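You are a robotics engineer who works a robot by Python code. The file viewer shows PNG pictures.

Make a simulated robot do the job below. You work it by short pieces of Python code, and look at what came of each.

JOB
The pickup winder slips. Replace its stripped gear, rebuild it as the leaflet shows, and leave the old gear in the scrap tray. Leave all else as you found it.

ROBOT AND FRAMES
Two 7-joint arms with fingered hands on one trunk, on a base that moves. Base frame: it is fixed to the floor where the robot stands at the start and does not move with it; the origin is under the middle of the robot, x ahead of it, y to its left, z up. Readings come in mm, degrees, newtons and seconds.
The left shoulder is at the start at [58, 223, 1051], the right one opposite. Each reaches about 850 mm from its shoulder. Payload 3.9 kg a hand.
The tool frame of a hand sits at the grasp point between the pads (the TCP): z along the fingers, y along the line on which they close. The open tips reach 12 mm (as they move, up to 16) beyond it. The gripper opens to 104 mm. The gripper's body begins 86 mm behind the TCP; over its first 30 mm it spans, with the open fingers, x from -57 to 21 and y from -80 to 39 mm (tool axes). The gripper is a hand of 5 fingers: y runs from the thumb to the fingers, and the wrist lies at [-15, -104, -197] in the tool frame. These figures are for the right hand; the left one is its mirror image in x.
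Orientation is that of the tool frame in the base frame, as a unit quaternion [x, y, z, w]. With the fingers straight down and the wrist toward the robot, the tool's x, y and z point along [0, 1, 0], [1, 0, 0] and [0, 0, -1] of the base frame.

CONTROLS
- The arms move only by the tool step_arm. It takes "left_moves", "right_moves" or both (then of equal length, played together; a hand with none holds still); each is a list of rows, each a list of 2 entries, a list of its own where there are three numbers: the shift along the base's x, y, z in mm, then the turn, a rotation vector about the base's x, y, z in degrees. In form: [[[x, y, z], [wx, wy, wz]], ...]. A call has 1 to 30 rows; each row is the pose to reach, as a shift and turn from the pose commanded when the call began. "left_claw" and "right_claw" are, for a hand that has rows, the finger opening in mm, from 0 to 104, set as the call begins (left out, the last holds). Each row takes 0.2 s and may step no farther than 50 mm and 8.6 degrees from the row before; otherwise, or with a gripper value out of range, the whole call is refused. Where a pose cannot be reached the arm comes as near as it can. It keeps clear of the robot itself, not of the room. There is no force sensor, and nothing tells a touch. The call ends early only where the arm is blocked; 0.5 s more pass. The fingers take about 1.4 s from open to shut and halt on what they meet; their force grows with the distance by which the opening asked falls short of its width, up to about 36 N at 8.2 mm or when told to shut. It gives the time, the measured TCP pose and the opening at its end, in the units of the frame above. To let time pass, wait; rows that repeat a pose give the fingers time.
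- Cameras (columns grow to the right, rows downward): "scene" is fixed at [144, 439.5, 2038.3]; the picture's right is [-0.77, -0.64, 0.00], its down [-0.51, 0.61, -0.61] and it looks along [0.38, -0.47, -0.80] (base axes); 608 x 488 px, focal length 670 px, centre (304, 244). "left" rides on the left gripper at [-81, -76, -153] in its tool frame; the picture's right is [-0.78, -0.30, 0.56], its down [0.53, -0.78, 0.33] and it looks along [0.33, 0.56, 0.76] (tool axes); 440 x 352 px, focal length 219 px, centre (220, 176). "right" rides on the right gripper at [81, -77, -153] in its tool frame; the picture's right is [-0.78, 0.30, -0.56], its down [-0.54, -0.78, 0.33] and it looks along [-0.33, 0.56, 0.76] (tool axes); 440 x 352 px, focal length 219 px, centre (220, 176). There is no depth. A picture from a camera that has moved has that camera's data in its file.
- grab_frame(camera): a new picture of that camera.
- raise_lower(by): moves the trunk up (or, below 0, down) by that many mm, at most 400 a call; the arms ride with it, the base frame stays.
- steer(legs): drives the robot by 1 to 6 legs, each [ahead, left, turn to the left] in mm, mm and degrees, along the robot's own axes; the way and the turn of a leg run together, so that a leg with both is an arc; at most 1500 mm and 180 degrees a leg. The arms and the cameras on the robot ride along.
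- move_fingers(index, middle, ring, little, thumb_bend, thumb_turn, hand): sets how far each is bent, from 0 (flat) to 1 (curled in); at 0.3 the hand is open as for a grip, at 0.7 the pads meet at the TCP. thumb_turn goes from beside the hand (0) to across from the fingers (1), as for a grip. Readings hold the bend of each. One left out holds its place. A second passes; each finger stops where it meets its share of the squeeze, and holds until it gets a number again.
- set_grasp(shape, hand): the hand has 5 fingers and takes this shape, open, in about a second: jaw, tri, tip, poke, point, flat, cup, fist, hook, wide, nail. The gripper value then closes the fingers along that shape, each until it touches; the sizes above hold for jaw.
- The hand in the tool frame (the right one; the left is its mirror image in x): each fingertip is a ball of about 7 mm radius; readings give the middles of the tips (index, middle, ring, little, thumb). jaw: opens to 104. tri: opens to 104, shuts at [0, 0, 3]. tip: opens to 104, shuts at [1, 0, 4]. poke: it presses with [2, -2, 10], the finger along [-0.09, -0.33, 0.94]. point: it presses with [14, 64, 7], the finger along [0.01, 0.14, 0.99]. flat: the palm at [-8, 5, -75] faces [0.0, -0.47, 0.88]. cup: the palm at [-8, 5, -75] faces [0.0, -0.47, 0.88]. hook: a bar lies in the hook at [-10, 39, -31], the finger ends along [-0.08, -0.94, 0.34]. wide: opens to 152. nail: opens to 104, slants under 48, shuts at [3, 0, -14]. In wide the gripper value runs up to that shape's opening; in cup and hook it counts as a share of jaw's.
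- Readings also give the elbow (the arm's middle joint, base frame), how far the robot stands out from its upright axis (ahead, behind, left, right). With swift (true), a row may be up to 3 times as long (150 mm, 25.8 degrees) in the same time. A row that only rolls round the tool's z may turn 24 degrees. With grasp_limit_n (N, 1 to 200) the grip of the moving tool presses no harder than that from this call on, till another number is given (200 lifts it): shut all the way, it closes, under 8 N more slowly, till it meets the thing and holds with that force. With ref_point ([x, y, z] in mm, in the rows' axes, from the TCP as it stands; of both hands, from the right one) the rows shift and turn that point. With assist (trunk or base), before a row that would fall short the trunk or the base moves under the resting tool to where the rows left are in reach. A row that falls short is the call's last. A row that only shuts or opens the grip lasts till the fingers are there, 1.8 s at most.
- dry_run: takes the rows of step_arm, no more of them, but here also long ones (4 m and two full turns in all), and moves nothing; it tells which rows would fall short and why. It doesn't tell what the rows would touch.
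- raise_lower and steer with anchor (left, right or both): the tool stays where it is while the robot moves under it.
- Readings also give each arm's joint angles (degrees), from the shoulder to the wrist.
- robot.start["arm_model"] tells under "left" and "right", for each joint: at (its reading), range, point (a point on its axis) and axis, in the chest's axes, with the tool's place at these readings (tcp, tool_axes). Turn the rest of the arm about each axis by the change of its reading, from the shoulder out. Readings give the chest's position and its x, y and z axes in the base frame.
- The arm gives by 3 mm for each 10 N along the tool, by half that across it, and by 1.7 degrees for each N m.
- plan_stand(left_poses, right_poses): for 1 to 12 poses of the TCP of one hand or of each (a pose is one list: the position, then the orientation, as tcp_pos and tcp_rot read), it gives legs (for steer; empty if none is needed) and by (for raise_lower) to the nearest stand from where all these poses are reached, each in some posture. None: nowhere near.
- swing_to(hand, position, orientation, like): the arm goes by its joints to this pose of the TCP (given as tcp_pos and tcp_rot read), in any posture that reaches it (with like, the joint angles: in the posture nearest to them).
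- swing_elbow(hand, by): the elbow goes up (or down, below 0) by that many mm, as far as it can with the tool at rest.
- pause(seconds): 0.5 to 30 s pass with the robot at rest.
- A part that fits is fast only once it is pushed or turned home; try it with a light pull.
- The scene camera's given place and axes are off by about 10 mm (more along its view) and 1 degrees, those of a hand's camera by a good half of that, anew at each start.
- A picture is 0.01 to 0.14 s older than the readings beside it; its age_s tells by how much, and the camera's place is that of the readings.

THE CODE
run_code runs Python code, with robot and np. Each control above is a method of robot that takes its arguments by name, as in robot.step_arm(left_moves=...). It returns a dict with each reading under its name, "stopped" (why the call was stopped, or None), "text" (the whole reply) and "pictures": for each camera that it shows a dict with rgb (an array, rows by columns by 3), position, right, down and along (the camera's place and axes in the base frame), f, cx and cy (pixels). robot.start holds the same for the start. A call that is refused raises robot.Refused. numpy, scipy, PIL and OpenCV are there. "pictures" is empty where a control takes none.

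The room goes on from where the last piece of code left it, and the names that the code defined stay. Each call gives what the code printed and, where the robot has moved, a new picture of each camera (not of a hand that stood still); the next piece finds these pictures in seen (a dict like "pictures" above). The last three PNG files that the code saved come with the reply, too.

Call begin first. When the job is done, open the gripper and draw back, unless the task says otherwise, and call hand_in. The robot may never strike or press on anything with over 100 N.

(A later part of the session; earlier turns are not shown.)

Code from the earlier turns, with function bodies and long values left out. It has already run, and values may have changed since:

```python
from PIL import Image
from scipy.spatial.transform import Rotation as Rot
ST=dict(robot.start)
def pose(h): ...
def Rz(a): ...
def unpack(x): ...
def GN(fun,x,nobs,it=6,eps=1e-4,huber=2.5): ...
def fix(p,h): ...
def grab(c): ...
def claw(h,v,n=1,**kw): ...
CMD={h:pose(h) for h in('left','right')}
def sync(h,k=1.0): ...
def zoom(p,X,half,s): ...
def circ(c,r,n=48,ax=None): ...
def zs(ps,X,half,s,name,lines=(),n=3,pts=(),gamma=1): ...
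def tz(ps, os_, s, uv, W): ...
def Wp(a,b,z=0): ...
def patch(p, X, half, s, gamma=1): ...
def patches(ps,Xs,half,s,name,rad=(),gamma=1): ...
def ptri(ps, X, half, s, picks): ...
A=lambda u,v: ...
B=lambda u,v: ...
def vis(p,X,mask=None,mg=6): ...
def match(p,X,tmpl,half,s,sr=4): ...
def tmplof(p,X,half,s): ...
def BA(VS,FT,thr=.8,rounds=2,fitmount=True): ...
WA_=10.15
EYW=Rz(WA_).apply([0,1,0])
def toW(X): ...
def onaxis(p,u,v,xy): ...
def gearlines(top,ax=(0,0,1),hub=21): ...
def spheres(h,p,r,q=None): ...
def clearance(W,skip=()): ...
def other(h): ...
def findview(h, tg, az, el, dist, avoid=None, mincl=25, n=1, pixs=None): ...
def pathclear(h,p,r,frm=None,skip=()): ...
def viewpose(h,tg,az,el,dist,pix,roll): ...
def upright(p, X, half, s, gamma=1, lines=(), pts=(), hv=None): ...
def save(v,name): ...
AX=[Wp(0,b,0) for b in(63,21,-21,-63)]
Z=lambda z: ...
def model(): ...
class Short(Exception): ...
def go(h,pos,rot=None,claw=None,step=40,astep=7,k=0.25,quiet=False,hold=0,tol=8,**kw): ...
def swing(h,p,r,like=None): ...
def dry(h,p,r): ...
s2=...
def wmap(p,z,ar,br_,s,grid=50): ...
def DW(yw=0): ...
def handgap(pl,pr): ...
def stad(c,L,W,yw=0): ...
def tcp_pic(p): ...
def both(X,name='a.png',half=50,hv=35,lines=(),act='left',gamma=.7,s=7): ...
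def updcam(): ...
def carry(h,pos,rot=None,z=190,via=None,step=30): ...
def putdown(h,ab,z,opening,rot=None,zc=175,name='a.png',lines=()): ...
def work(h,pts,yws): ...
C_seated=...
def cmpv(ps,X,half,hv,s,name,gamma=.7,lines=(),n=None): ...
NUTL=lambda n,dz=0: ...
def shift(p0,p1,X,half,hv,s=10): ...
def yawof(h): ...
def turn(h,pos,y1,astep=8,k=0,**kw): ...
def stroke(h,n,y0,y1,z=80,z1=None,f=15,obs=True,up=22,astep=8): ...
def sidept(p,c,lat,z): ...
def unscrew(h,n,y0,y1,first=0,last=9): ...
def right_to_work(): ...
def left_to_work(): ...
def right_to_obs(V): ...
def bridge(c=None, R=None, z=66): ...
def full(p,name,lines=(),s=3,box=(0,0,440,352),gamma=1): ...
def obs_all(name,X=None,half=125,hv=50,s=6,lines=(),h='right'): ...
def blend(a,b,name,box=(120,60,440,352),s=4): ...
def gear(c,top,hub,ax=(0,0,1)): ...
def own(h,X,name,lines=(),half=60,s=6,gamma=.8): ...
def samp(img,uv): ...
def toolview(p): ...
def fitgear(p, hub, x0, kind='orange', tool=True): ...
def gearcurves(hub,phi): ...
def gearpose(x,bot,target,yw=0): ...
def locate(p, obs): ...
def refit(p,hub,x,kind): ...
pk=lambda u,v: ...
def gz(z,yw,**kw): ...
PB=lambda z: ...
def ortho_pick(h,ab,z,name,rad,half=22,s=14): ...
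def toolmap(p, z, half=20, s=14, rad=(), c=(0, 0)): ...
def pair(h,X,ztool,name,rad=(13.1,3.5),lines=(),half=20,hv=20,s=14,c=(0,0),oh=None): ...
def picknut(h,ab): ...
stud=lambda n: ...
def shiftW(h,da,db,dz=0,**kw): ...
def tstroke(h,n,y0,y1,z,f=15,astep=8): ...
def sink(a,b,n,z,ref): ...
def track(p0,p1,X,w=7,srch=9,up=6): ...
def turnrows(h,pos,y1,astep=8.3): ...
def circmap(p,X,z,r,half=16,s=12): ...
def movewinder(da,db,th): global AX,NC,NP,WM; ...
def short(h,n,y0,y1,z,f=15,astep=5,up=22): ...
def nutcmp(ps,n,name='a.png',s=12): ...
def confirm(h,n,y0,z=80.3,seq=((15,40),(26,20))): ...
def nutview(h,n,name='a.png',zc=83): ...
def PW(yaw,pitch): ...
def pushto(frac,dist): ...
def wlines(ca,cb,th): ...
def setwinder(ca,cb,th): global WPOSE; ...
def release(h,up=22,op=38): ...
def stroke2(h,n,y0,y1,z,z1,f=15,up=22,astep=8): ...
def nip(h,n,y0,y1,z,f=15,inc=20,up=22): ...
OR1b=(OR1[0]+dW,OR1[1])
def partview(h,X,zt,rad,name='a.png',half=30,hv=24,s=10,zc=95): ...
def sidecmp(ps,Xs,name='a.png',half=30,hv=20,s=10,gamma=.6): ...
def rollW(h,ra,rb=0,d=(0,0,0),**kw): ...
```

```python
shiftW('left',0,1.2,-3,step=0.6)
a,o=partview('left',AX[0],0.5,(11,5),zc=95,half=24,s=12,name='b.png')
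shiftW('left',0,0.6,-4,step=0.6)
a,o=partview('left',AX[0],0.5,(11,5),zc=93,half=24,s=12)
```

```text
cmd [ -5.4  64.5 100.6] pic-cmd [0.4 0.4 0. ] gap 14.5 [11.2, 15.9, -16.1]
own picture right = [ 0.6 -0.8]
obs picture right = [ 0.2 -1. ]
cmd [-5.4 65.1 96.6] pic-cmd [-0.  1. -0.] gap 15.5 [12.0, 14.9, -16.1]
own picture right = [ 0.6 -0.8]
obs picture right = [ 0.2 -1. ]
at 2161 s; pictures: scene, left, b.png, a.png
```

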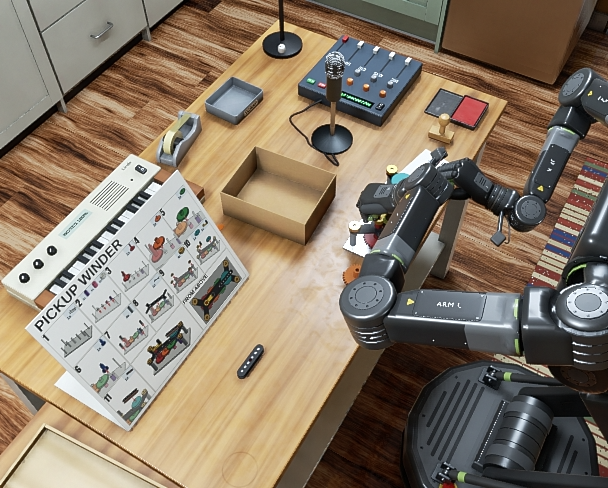

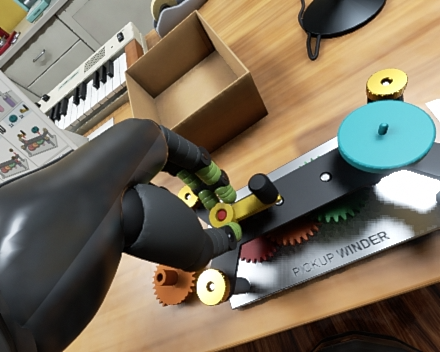

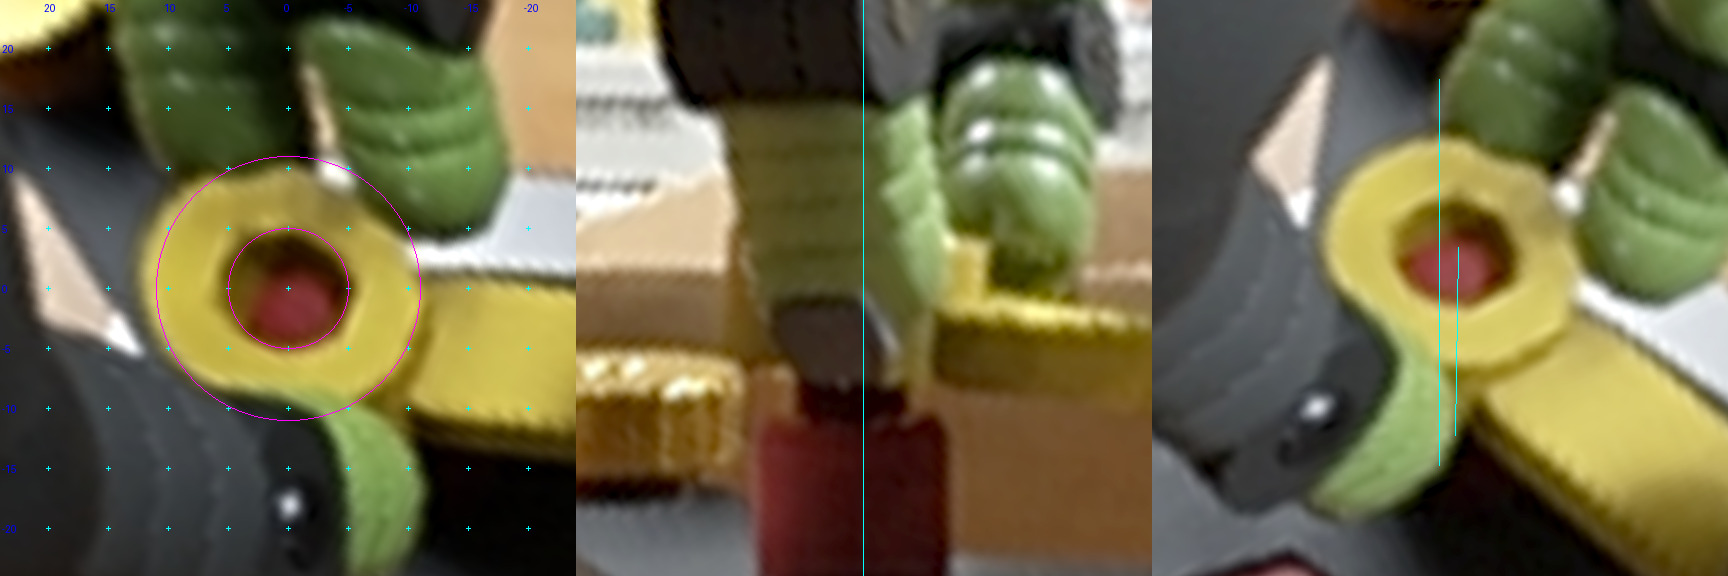

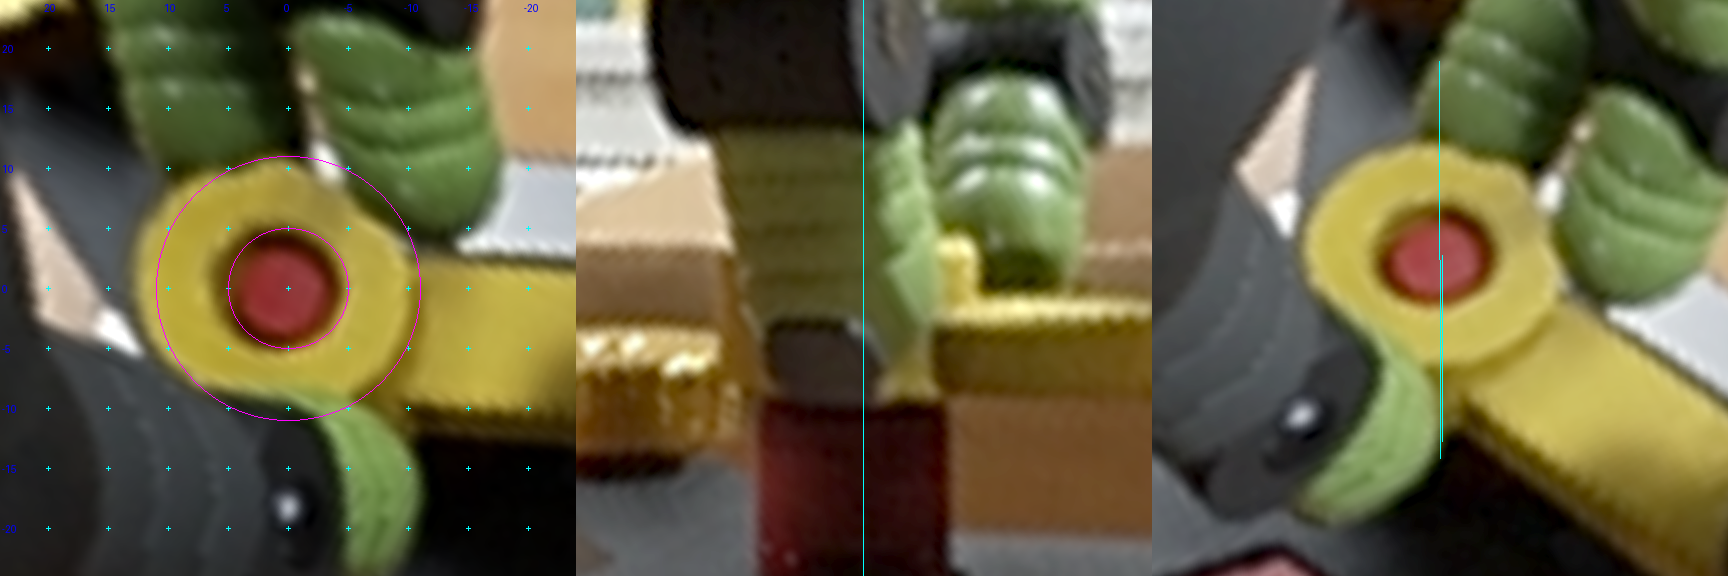

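```python
w=toW(CMD['left'][0]);w[1]-=0.5
go('left',Wp(w[0],w[1],90.5),step=0.7,k=0,quiet=True,tol=12);c1=grab('right');print(pose('left')[0]-CMD['left'][0],ST['left_finger_gap'])
go('left',Wp(w[0],w[1],97.5),step=1,k=0,quiet=True);c2=grab('right');print(pose('left')[0]-CMD['left'][0],ST['left_finger_gap'])
Cs=min(C_seated,key=lambda p:p['position'][2])
sidecmp([Cs,c1,c2],[Wp(0,55,62),AX[0]+Z(62)-8*EYW,AX[0]+Z(62)-8*EYW],hv=48,half=36,s=8)
```

```text
[-0.5  0.1  4. ] 15.8
[ 0.6 -0.5 -0.8] 13.9
at 2165 s; pictures: scene, a.png
```

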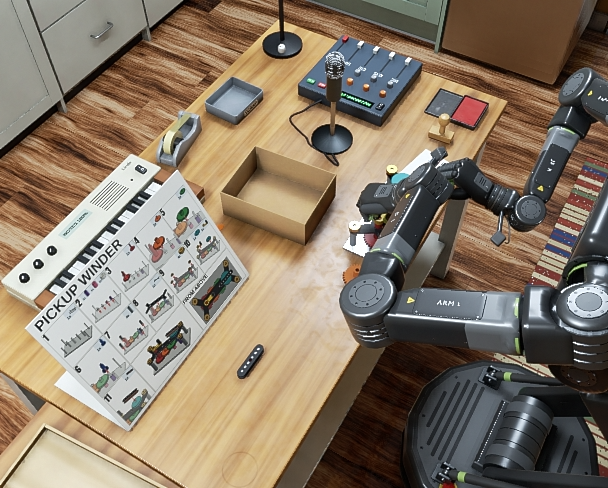

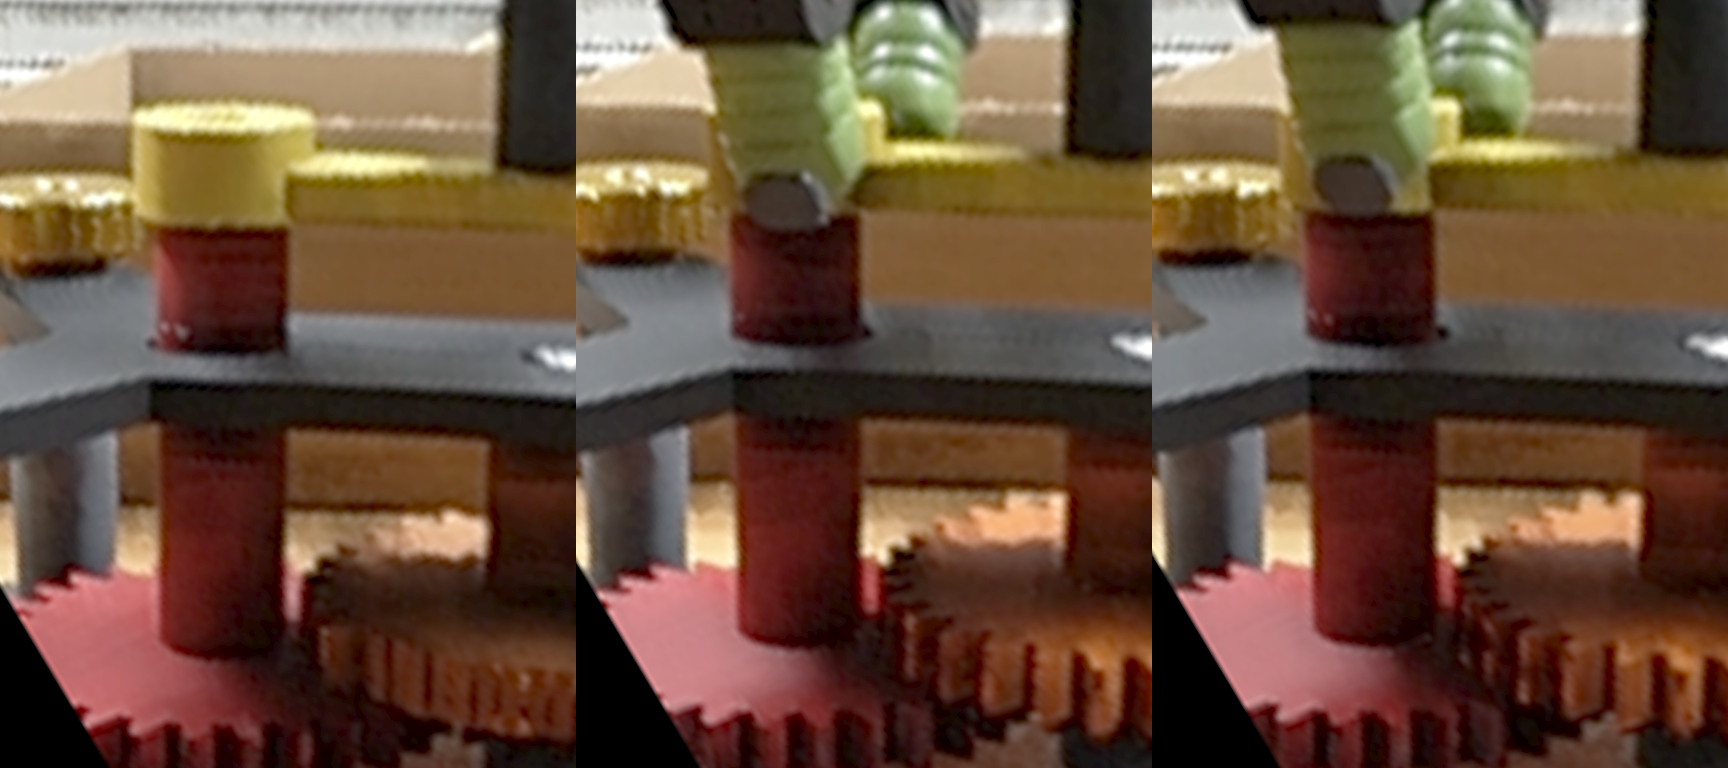

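```python
cs=[c2]
for z in (99,100.5):
    go('left',Wp(w[0],w[1],z),step=0.7,k=0,quiet=True);cs.append(grab('right'));print(pose('left')[0]-CMD['left'][0],ST['left_finger_gap'])
sidecmp(cs,[AX[0]+Z(62)-8*EYW]*3,hv=48,half=36,s=8)
```

```text
[ 0.1 -1.6  0. ] 14.3
[ 0.9  0.7 -0.6] 15.2
at 2167 s; pictures: scene, left, a.png
```

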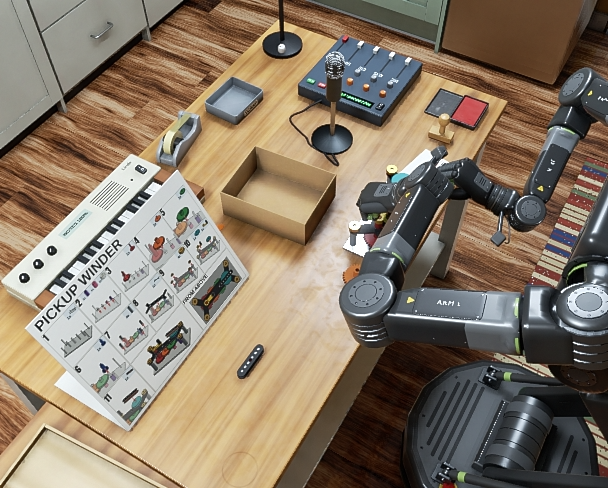

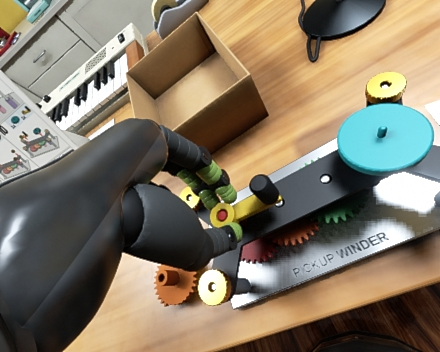

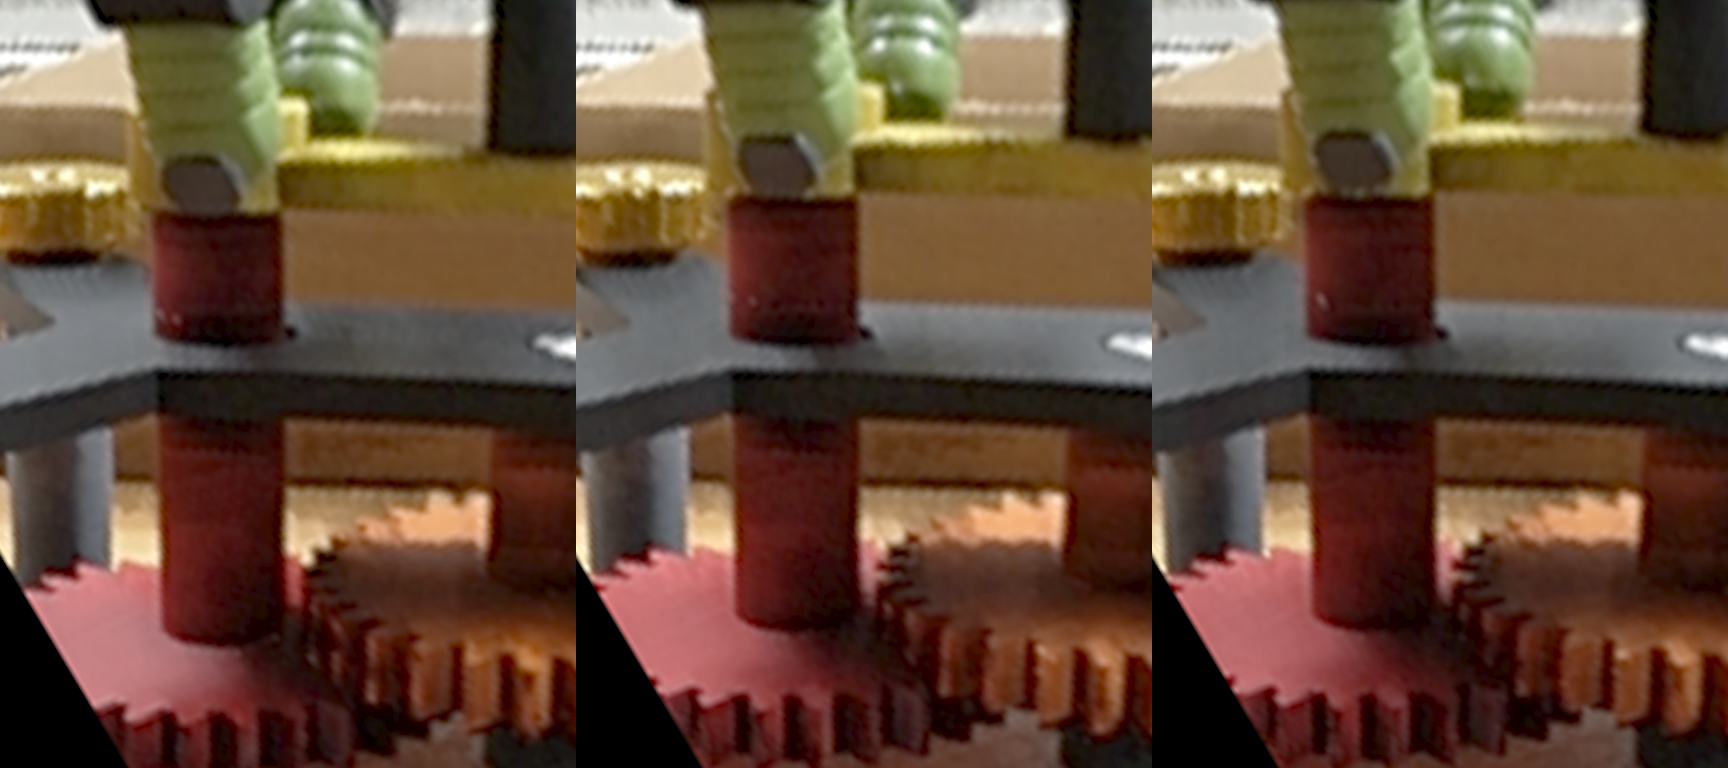

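```python
go('left',Wp(w[0],w[1],91.5),step=1,k=0,quiet=True,tol=12);print(pose('left')[0]-CMD['left'][0])
go('left',Wp(w[0],w[1],95.5),step=1,k=0,quiet=True)
claw('left',38,3)
go('left',Wp(w[0],w[1],145),step=10,quiet=True)
go('left',Wp(w[0],w[1],150),DW(0),step=10,quiet=True)
c3=grab('right')
sidecmp([Cs,c3],[Wp(0,45,72),AX[0]+Z(72)-18*EYW],hv=52,half=50,s=7)
a=grab('left');Image.fromarray(wmap(a,90,(-45,35),(0,95),8,10)).save('b.png')
```

```text
[ 1.  -0.4  2.5]
at 2174 s; pictures: scene, left, a.png, b.png
```

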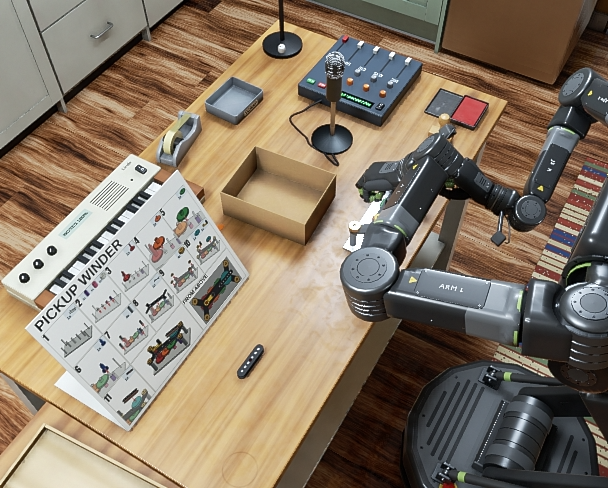

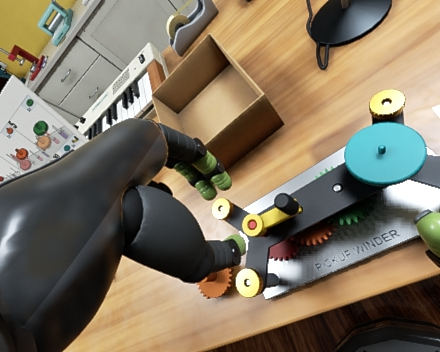

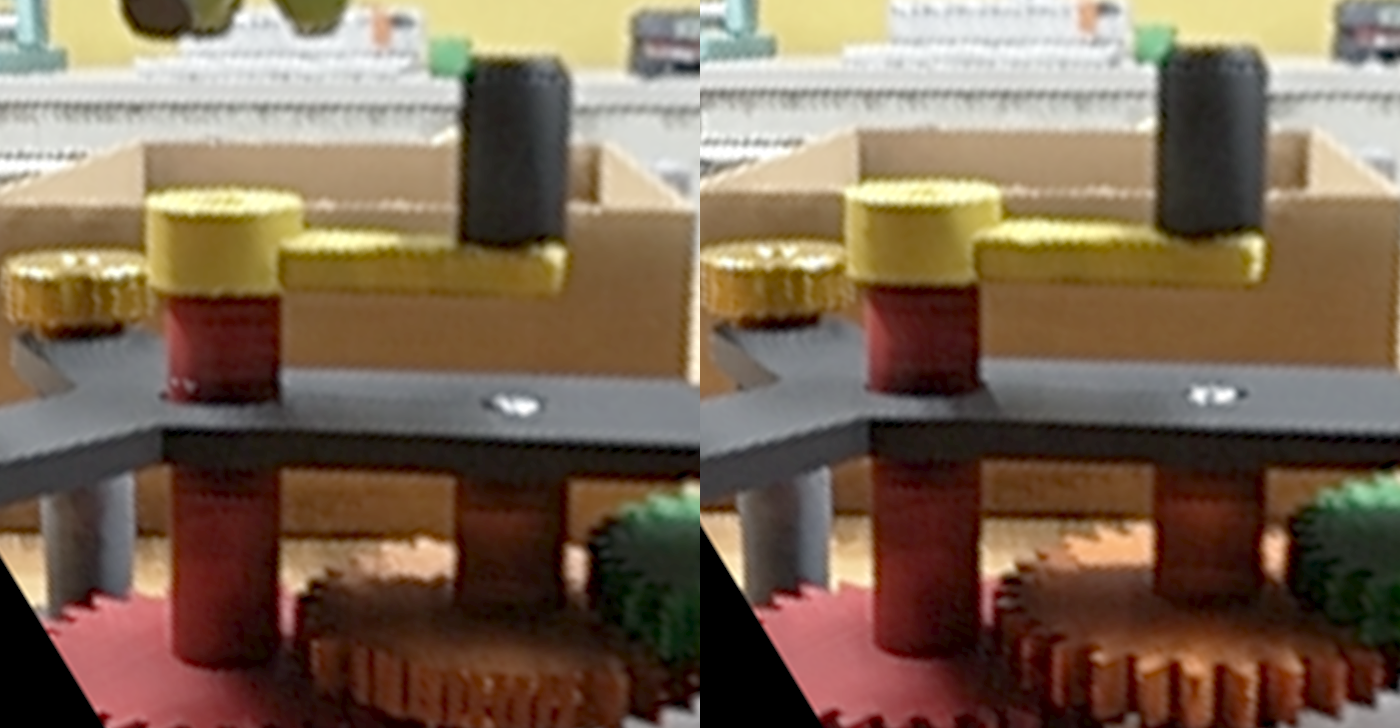

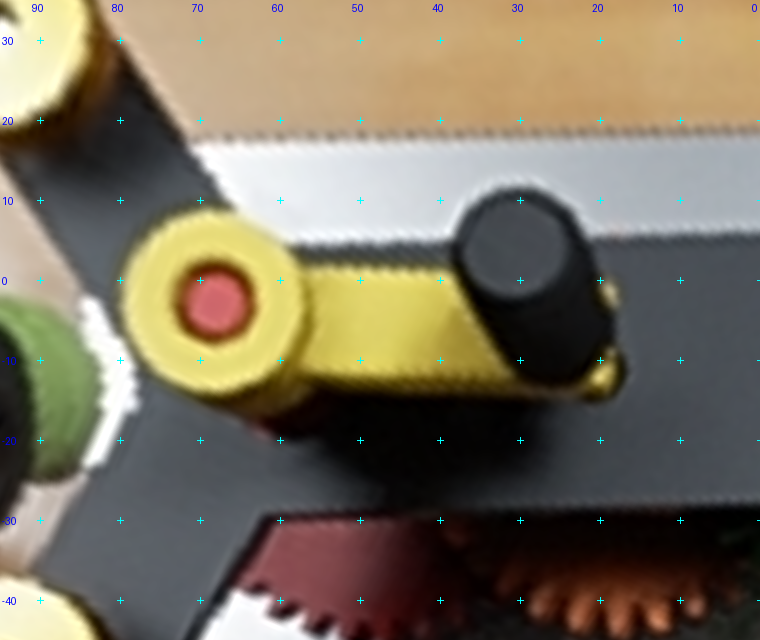

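```python
go('left',Wp(10,130,165),DW(0),step=30,quiet=True)
go('left',Wp(78,470,150),DW(0),claw=36,step=35,quiet=True)
go('right',CMD['right'][0]+Z(35),step=20,quiet=True)
assert dry('right',OR1b[0]+Z(35),OR1b[1]);print(pathclear('right',OR1b[0]+Z(35),OR1b[1]));go('right',OR1b[0]+Z(35),OR1b[1],step=25,quiet=True)
go('right',*OR1b,step=15)
go('left',Wp(78,470,60),DW(0),step=20)
p=grab('left');cp,cr=CMD['left'];tp,tr=tcp_pic(p);q={**p,'position':p['position']+0.5*(cp-tp)}
Image.fromarray(wmap(q,12.3,(50,105),(415,525),10,5)).save('a.png')
```

```text
(np.float64(39.394195811934054), 'winder')
right W [ -18.1 -182.6  117.4] err [-0.9  0.3 -0.2] ang [ 0.3  0.  -0. ] gap 95.9 q [  58   68 -111  121  -59  -74  110]
left W [ 78.3 469.6  60.7] err [ 0.3 -0.4  0.7] ang [ 0.1  0.1 -0.2] gap 35.9 q [ 67  62 -84  91  53 -45  43]
at 2184 s; pictures: scene, right, left, a.png
```

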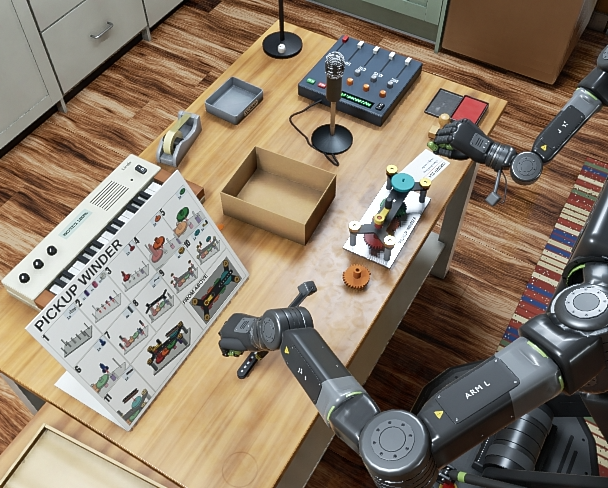

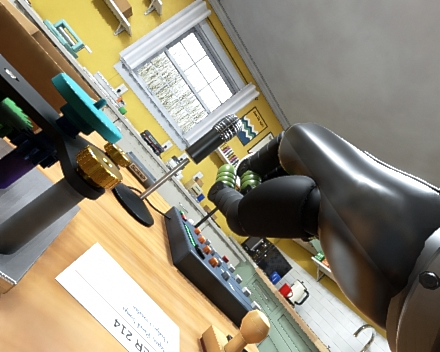

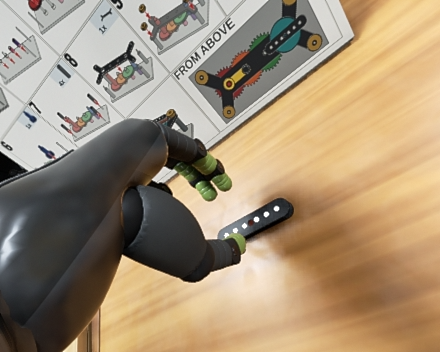

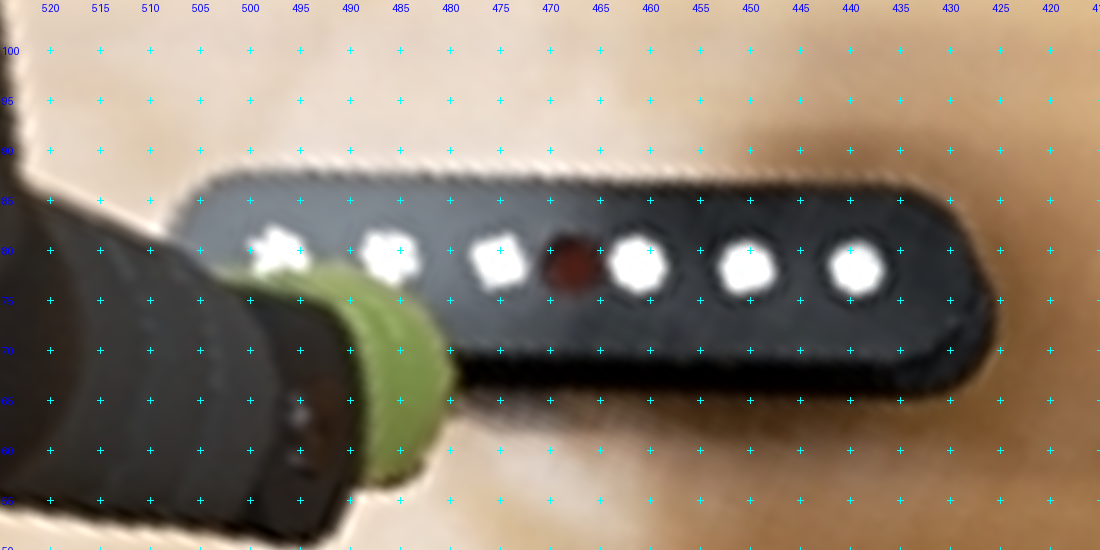

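```python
go('left',Wp(78.4,467.9,35),DW(-1.4),step=10,quiet=True)
go('left',Wp(78.4,467.9,13.3),step=5,quiet=True)
claw('left',20,2,grasp_limit_n=22);claw('left',10,3)
go('left',CMD['left'][0]+Z(15),step=3,k=0,quiet=True);print(ST['left_finger_gap'],ST['left_fingertips'])
a=grab('left');Image.fromarray(toolmap(a,1,48,7,(3,),(0,0))).save('b.png')
assert ST['left_finger_gap']>9
go('left',Wp(70,460,155),step=15,quiet=True)
PB=AX[3]+Rz(WA_).apply([0.9,-1.2,0])
go('left',PB+Z(155),DW(1.2),step=22,quiet=True)
go('left',PB+Z(126),step=8)
a,o=partview('left',PB,1,(3,),zc=108,half=24,s=12)
```

```text
15.0 [[-7.6, 14.3, 3.7], [9.9, 13.7, 2.9], [24.7, -5.2, -65.3], [36.0, -5.7, -69.8], [-0.3, -12.2, 2.0]]
left W [ -4.1 -61.6 127.3] err [-1.2 -0.3  1.3] ang [ 0.1 -0.2  0.1] gap 15.0 q [ 77 -10 -89  78  38 -90  89]
cmd [ -3.2 -61.6 126.3] pic-cmd [-0.7  0.5  0.4] gap 15.0 [14.1, 13.7, -12.2]
own picture right = [ 0.7 -0.7]
obs picture right = [ 0.2 -1. ]
at 2200 s; pictures: scene, left, b.png, a.png
```

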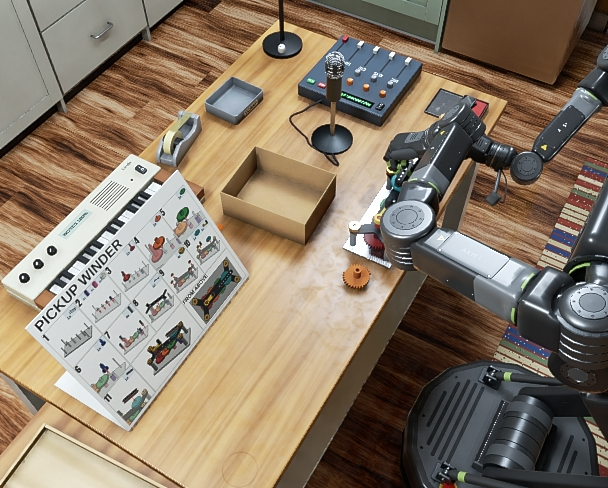

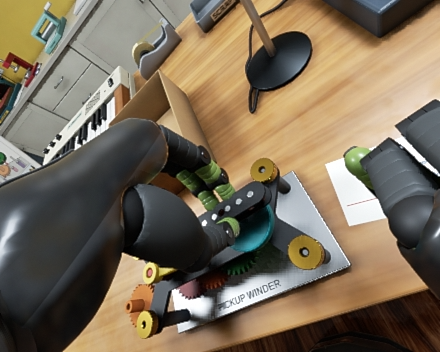

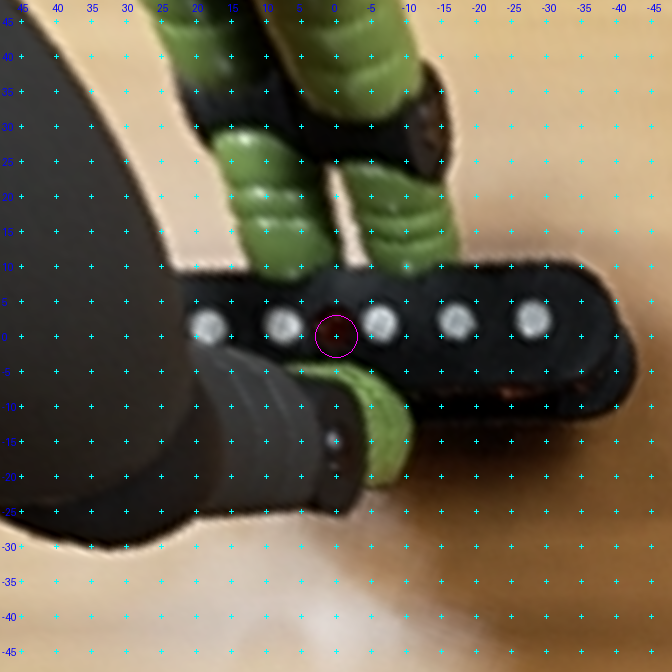

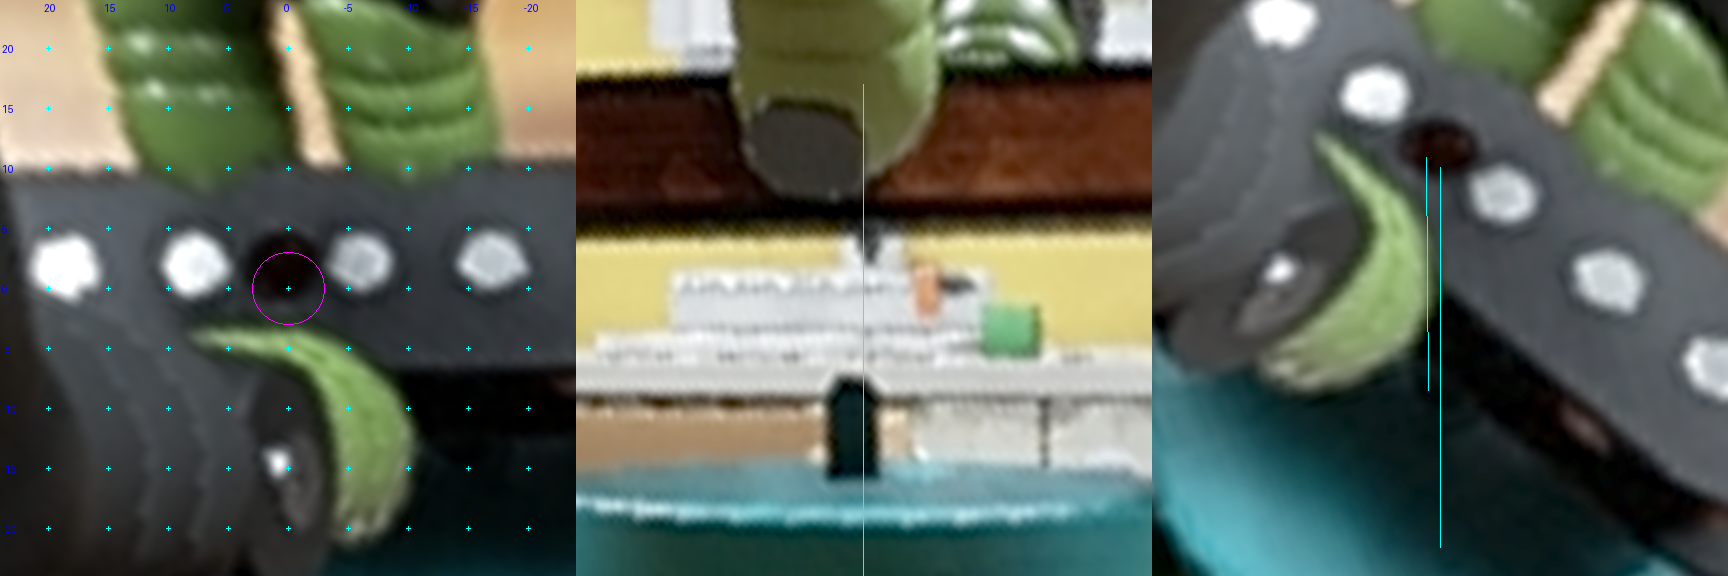

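```python
shiftW('left',-1.0,0.3,10)
a=grab('left');o=grab('right');tp,tr=tcp_pic(a);hole=tp+tr.apply([0.3,1.6,1]);ln=[np.array([PB+Z(80),PB+Z(140)])]
Image.fromarray(upright(a,PB+Z(112),22,14,gamma=.55,hv=30,lines=ln+[np.array([hole,hole-Z(45)])])['rgb']).save('b.png')
shiftW('left',0,0,-20,step=5)
o=grab('right')
Image.fromarray(upright(o,PB+Z(103),50,14,gamma=.6,hv=18,lines=ln)['rgb']).save('a.png');print(toW(CMD['left'][0]),toW(PB))
```

```text
[ -4.2 -61.3 116.3] [ -2.9 -61.5   0. ]
at 2202 s; pictures: scene, left, b.png, a.png
```

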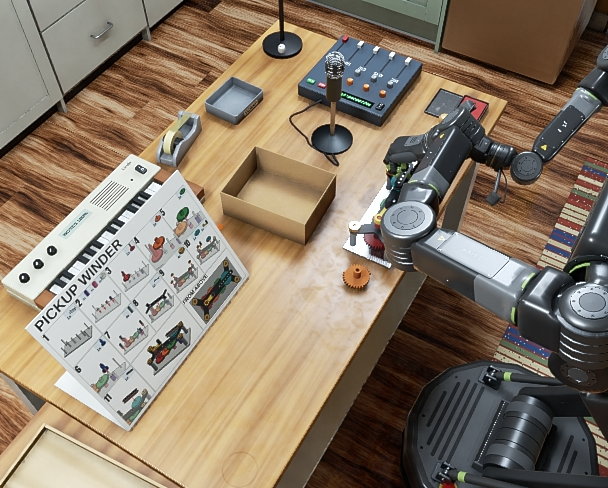

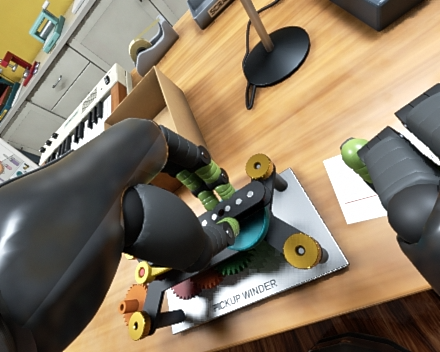

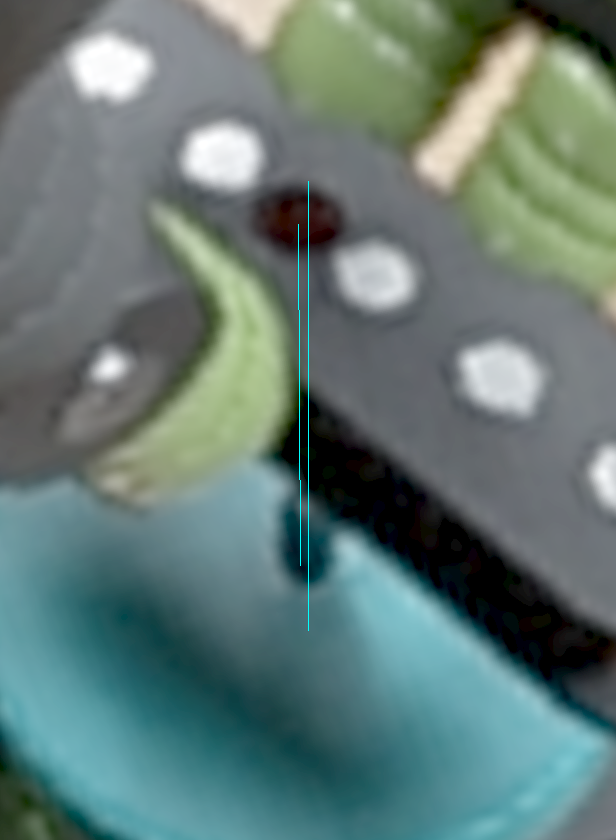

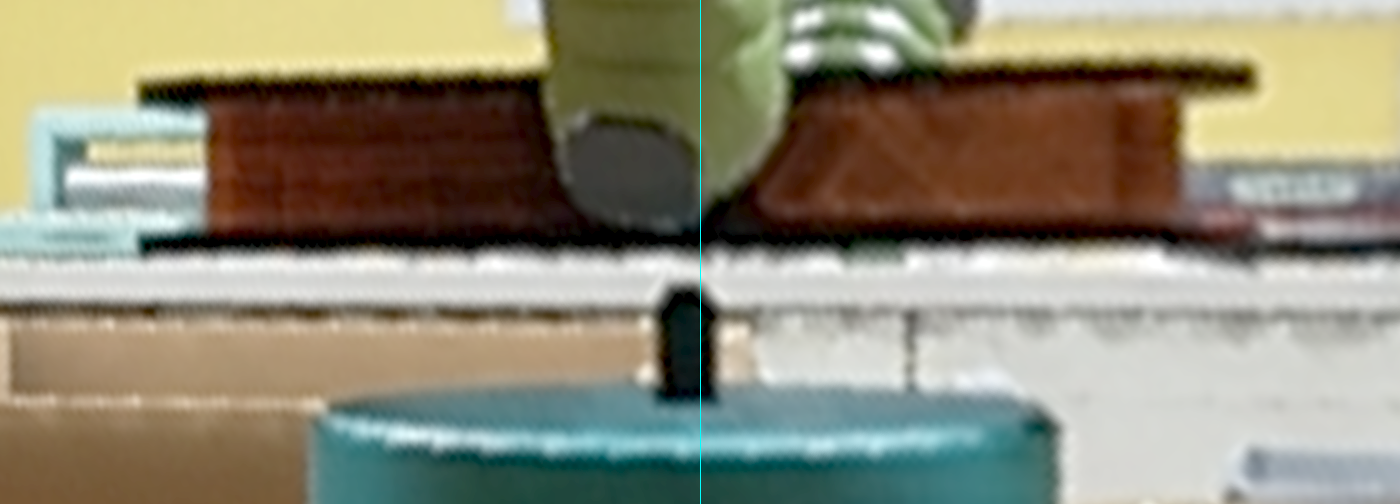

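```python
shiftW('left',0.1,-0.4,-1)
w=toW(CMD['left'][0])
go('left',Wp(w[0],w[1],109.5),step=0.6,k=0,quiet=True);b1=grab('right');print(pose('left')[0]-CMD['left'][0],ST['left_finger_gap'])
Image.fromarray(upright(b1,PB+Z(100),50,12,gamma=.6,hv=18)['rgb']).save('a.png')
a=grab('left');Image.fromarray(toolmap(a,1,22,12,(3,),(0,0))).save('b.png')
```

```text
[ 0.7 -0.2 -1.1] 15.0
at 2205 s; pictures: scene, left, a.png, b.png
```

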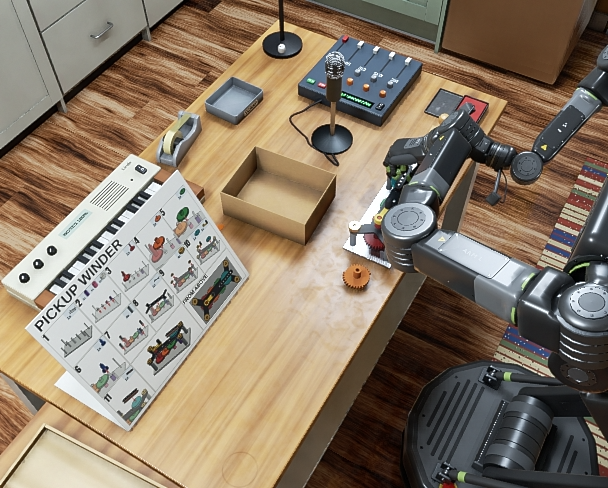

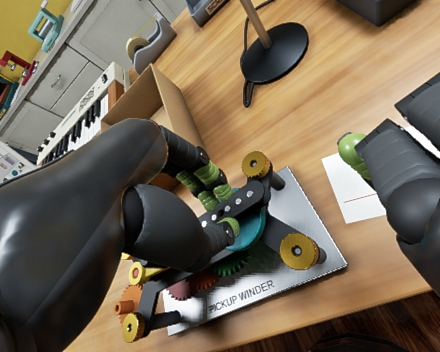

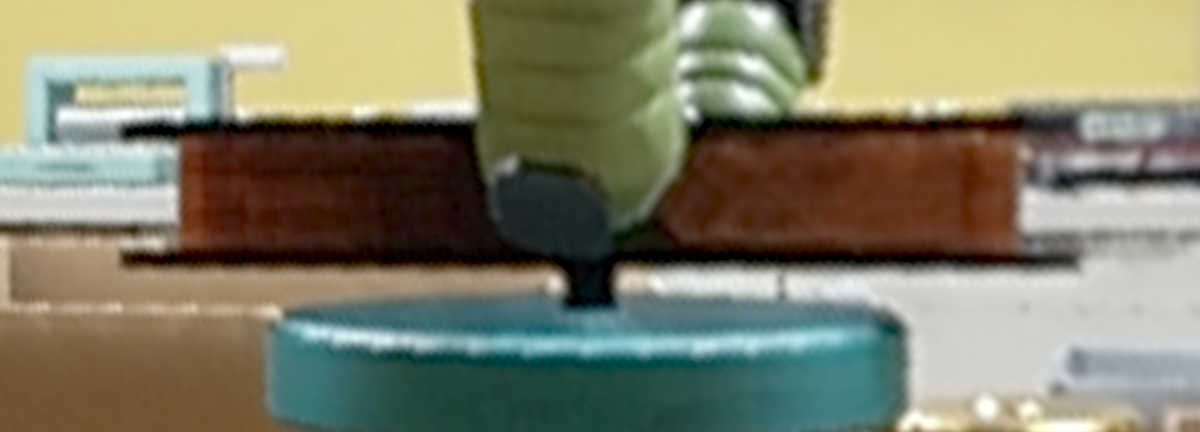

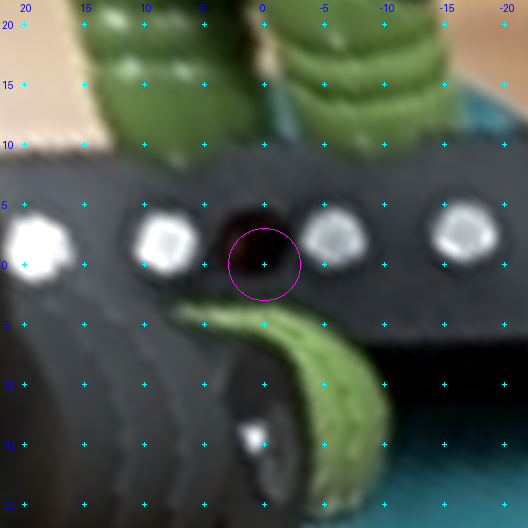

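```python
go('left',Wp(w[0],w[1],101),step=0.6,k=0,quiet=True,tol=12);b2=grab('right');print(pose('left')[0]-CMD['left'][0],ST['left_finger_gap'])
go('left',Wp(w[0],w[1],109.5),step=1,k=0,quiet=True);b3=grab('right');print(pose('left')[0]-CMD['left'][0],ST['left_finger_gap'])
sidecmp([s2,b2,b3],[Wp(0,-63,78),AX[3]+Z(78),AX[3]+Z(78)],hv=42,half=44,s=7)
```

```text
[1.2 0.3 3.5] 15.3
[1.6 0.2 1.1] 14.9
at 2211 s; pictures: scene, a.png
```

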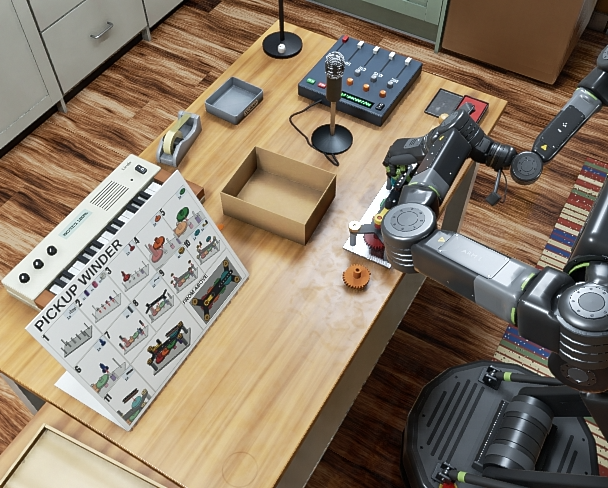

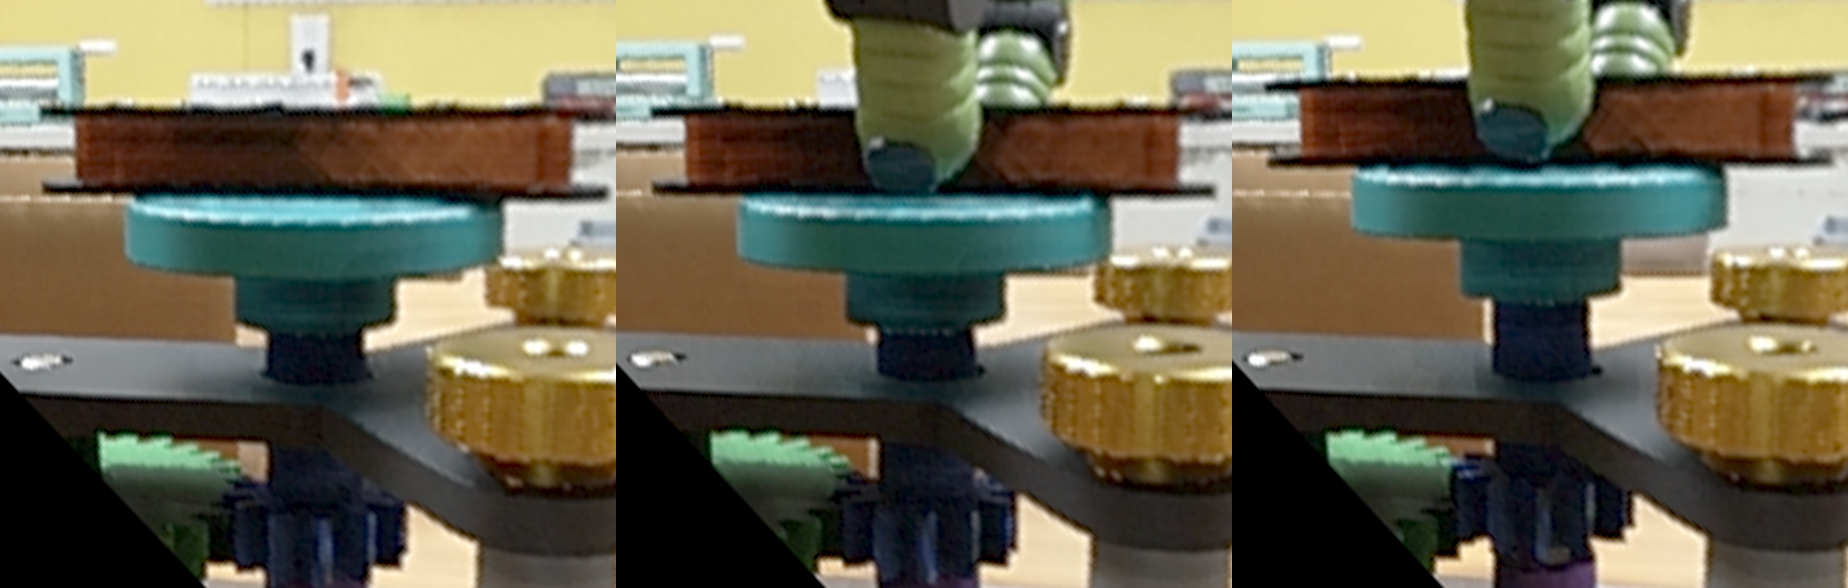

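```python
go('left',Wp(w[0],w[1],102),step=1,k=0,quiet=True,tol=12);print(pose('left')[0]-CMD['left'][0])
go('left',Wp(w[0],w[1],105.3),step=1,k=0,quiet=True)
claw('left',30,3)
go('left',Wp(w[0],w[1],160),step=8,quiet=True)
b4=grab('right')
sidecmp([s2,b4],[Wp(0,-63,74),AX[3]+Z(74)],hv=42,half=48,s=8)
go('left',Wp(10,70,175),DW(0),step=25,quiet=True)
a=grab('left');Image.fromarray(wmap(a,95,(-75,65),(-125,125),5,0)).save('b.png')
```

```text
[ 0.8 -0.4  3. ]
at 2219 s; pictures: scene, left, a.png, b.png
```

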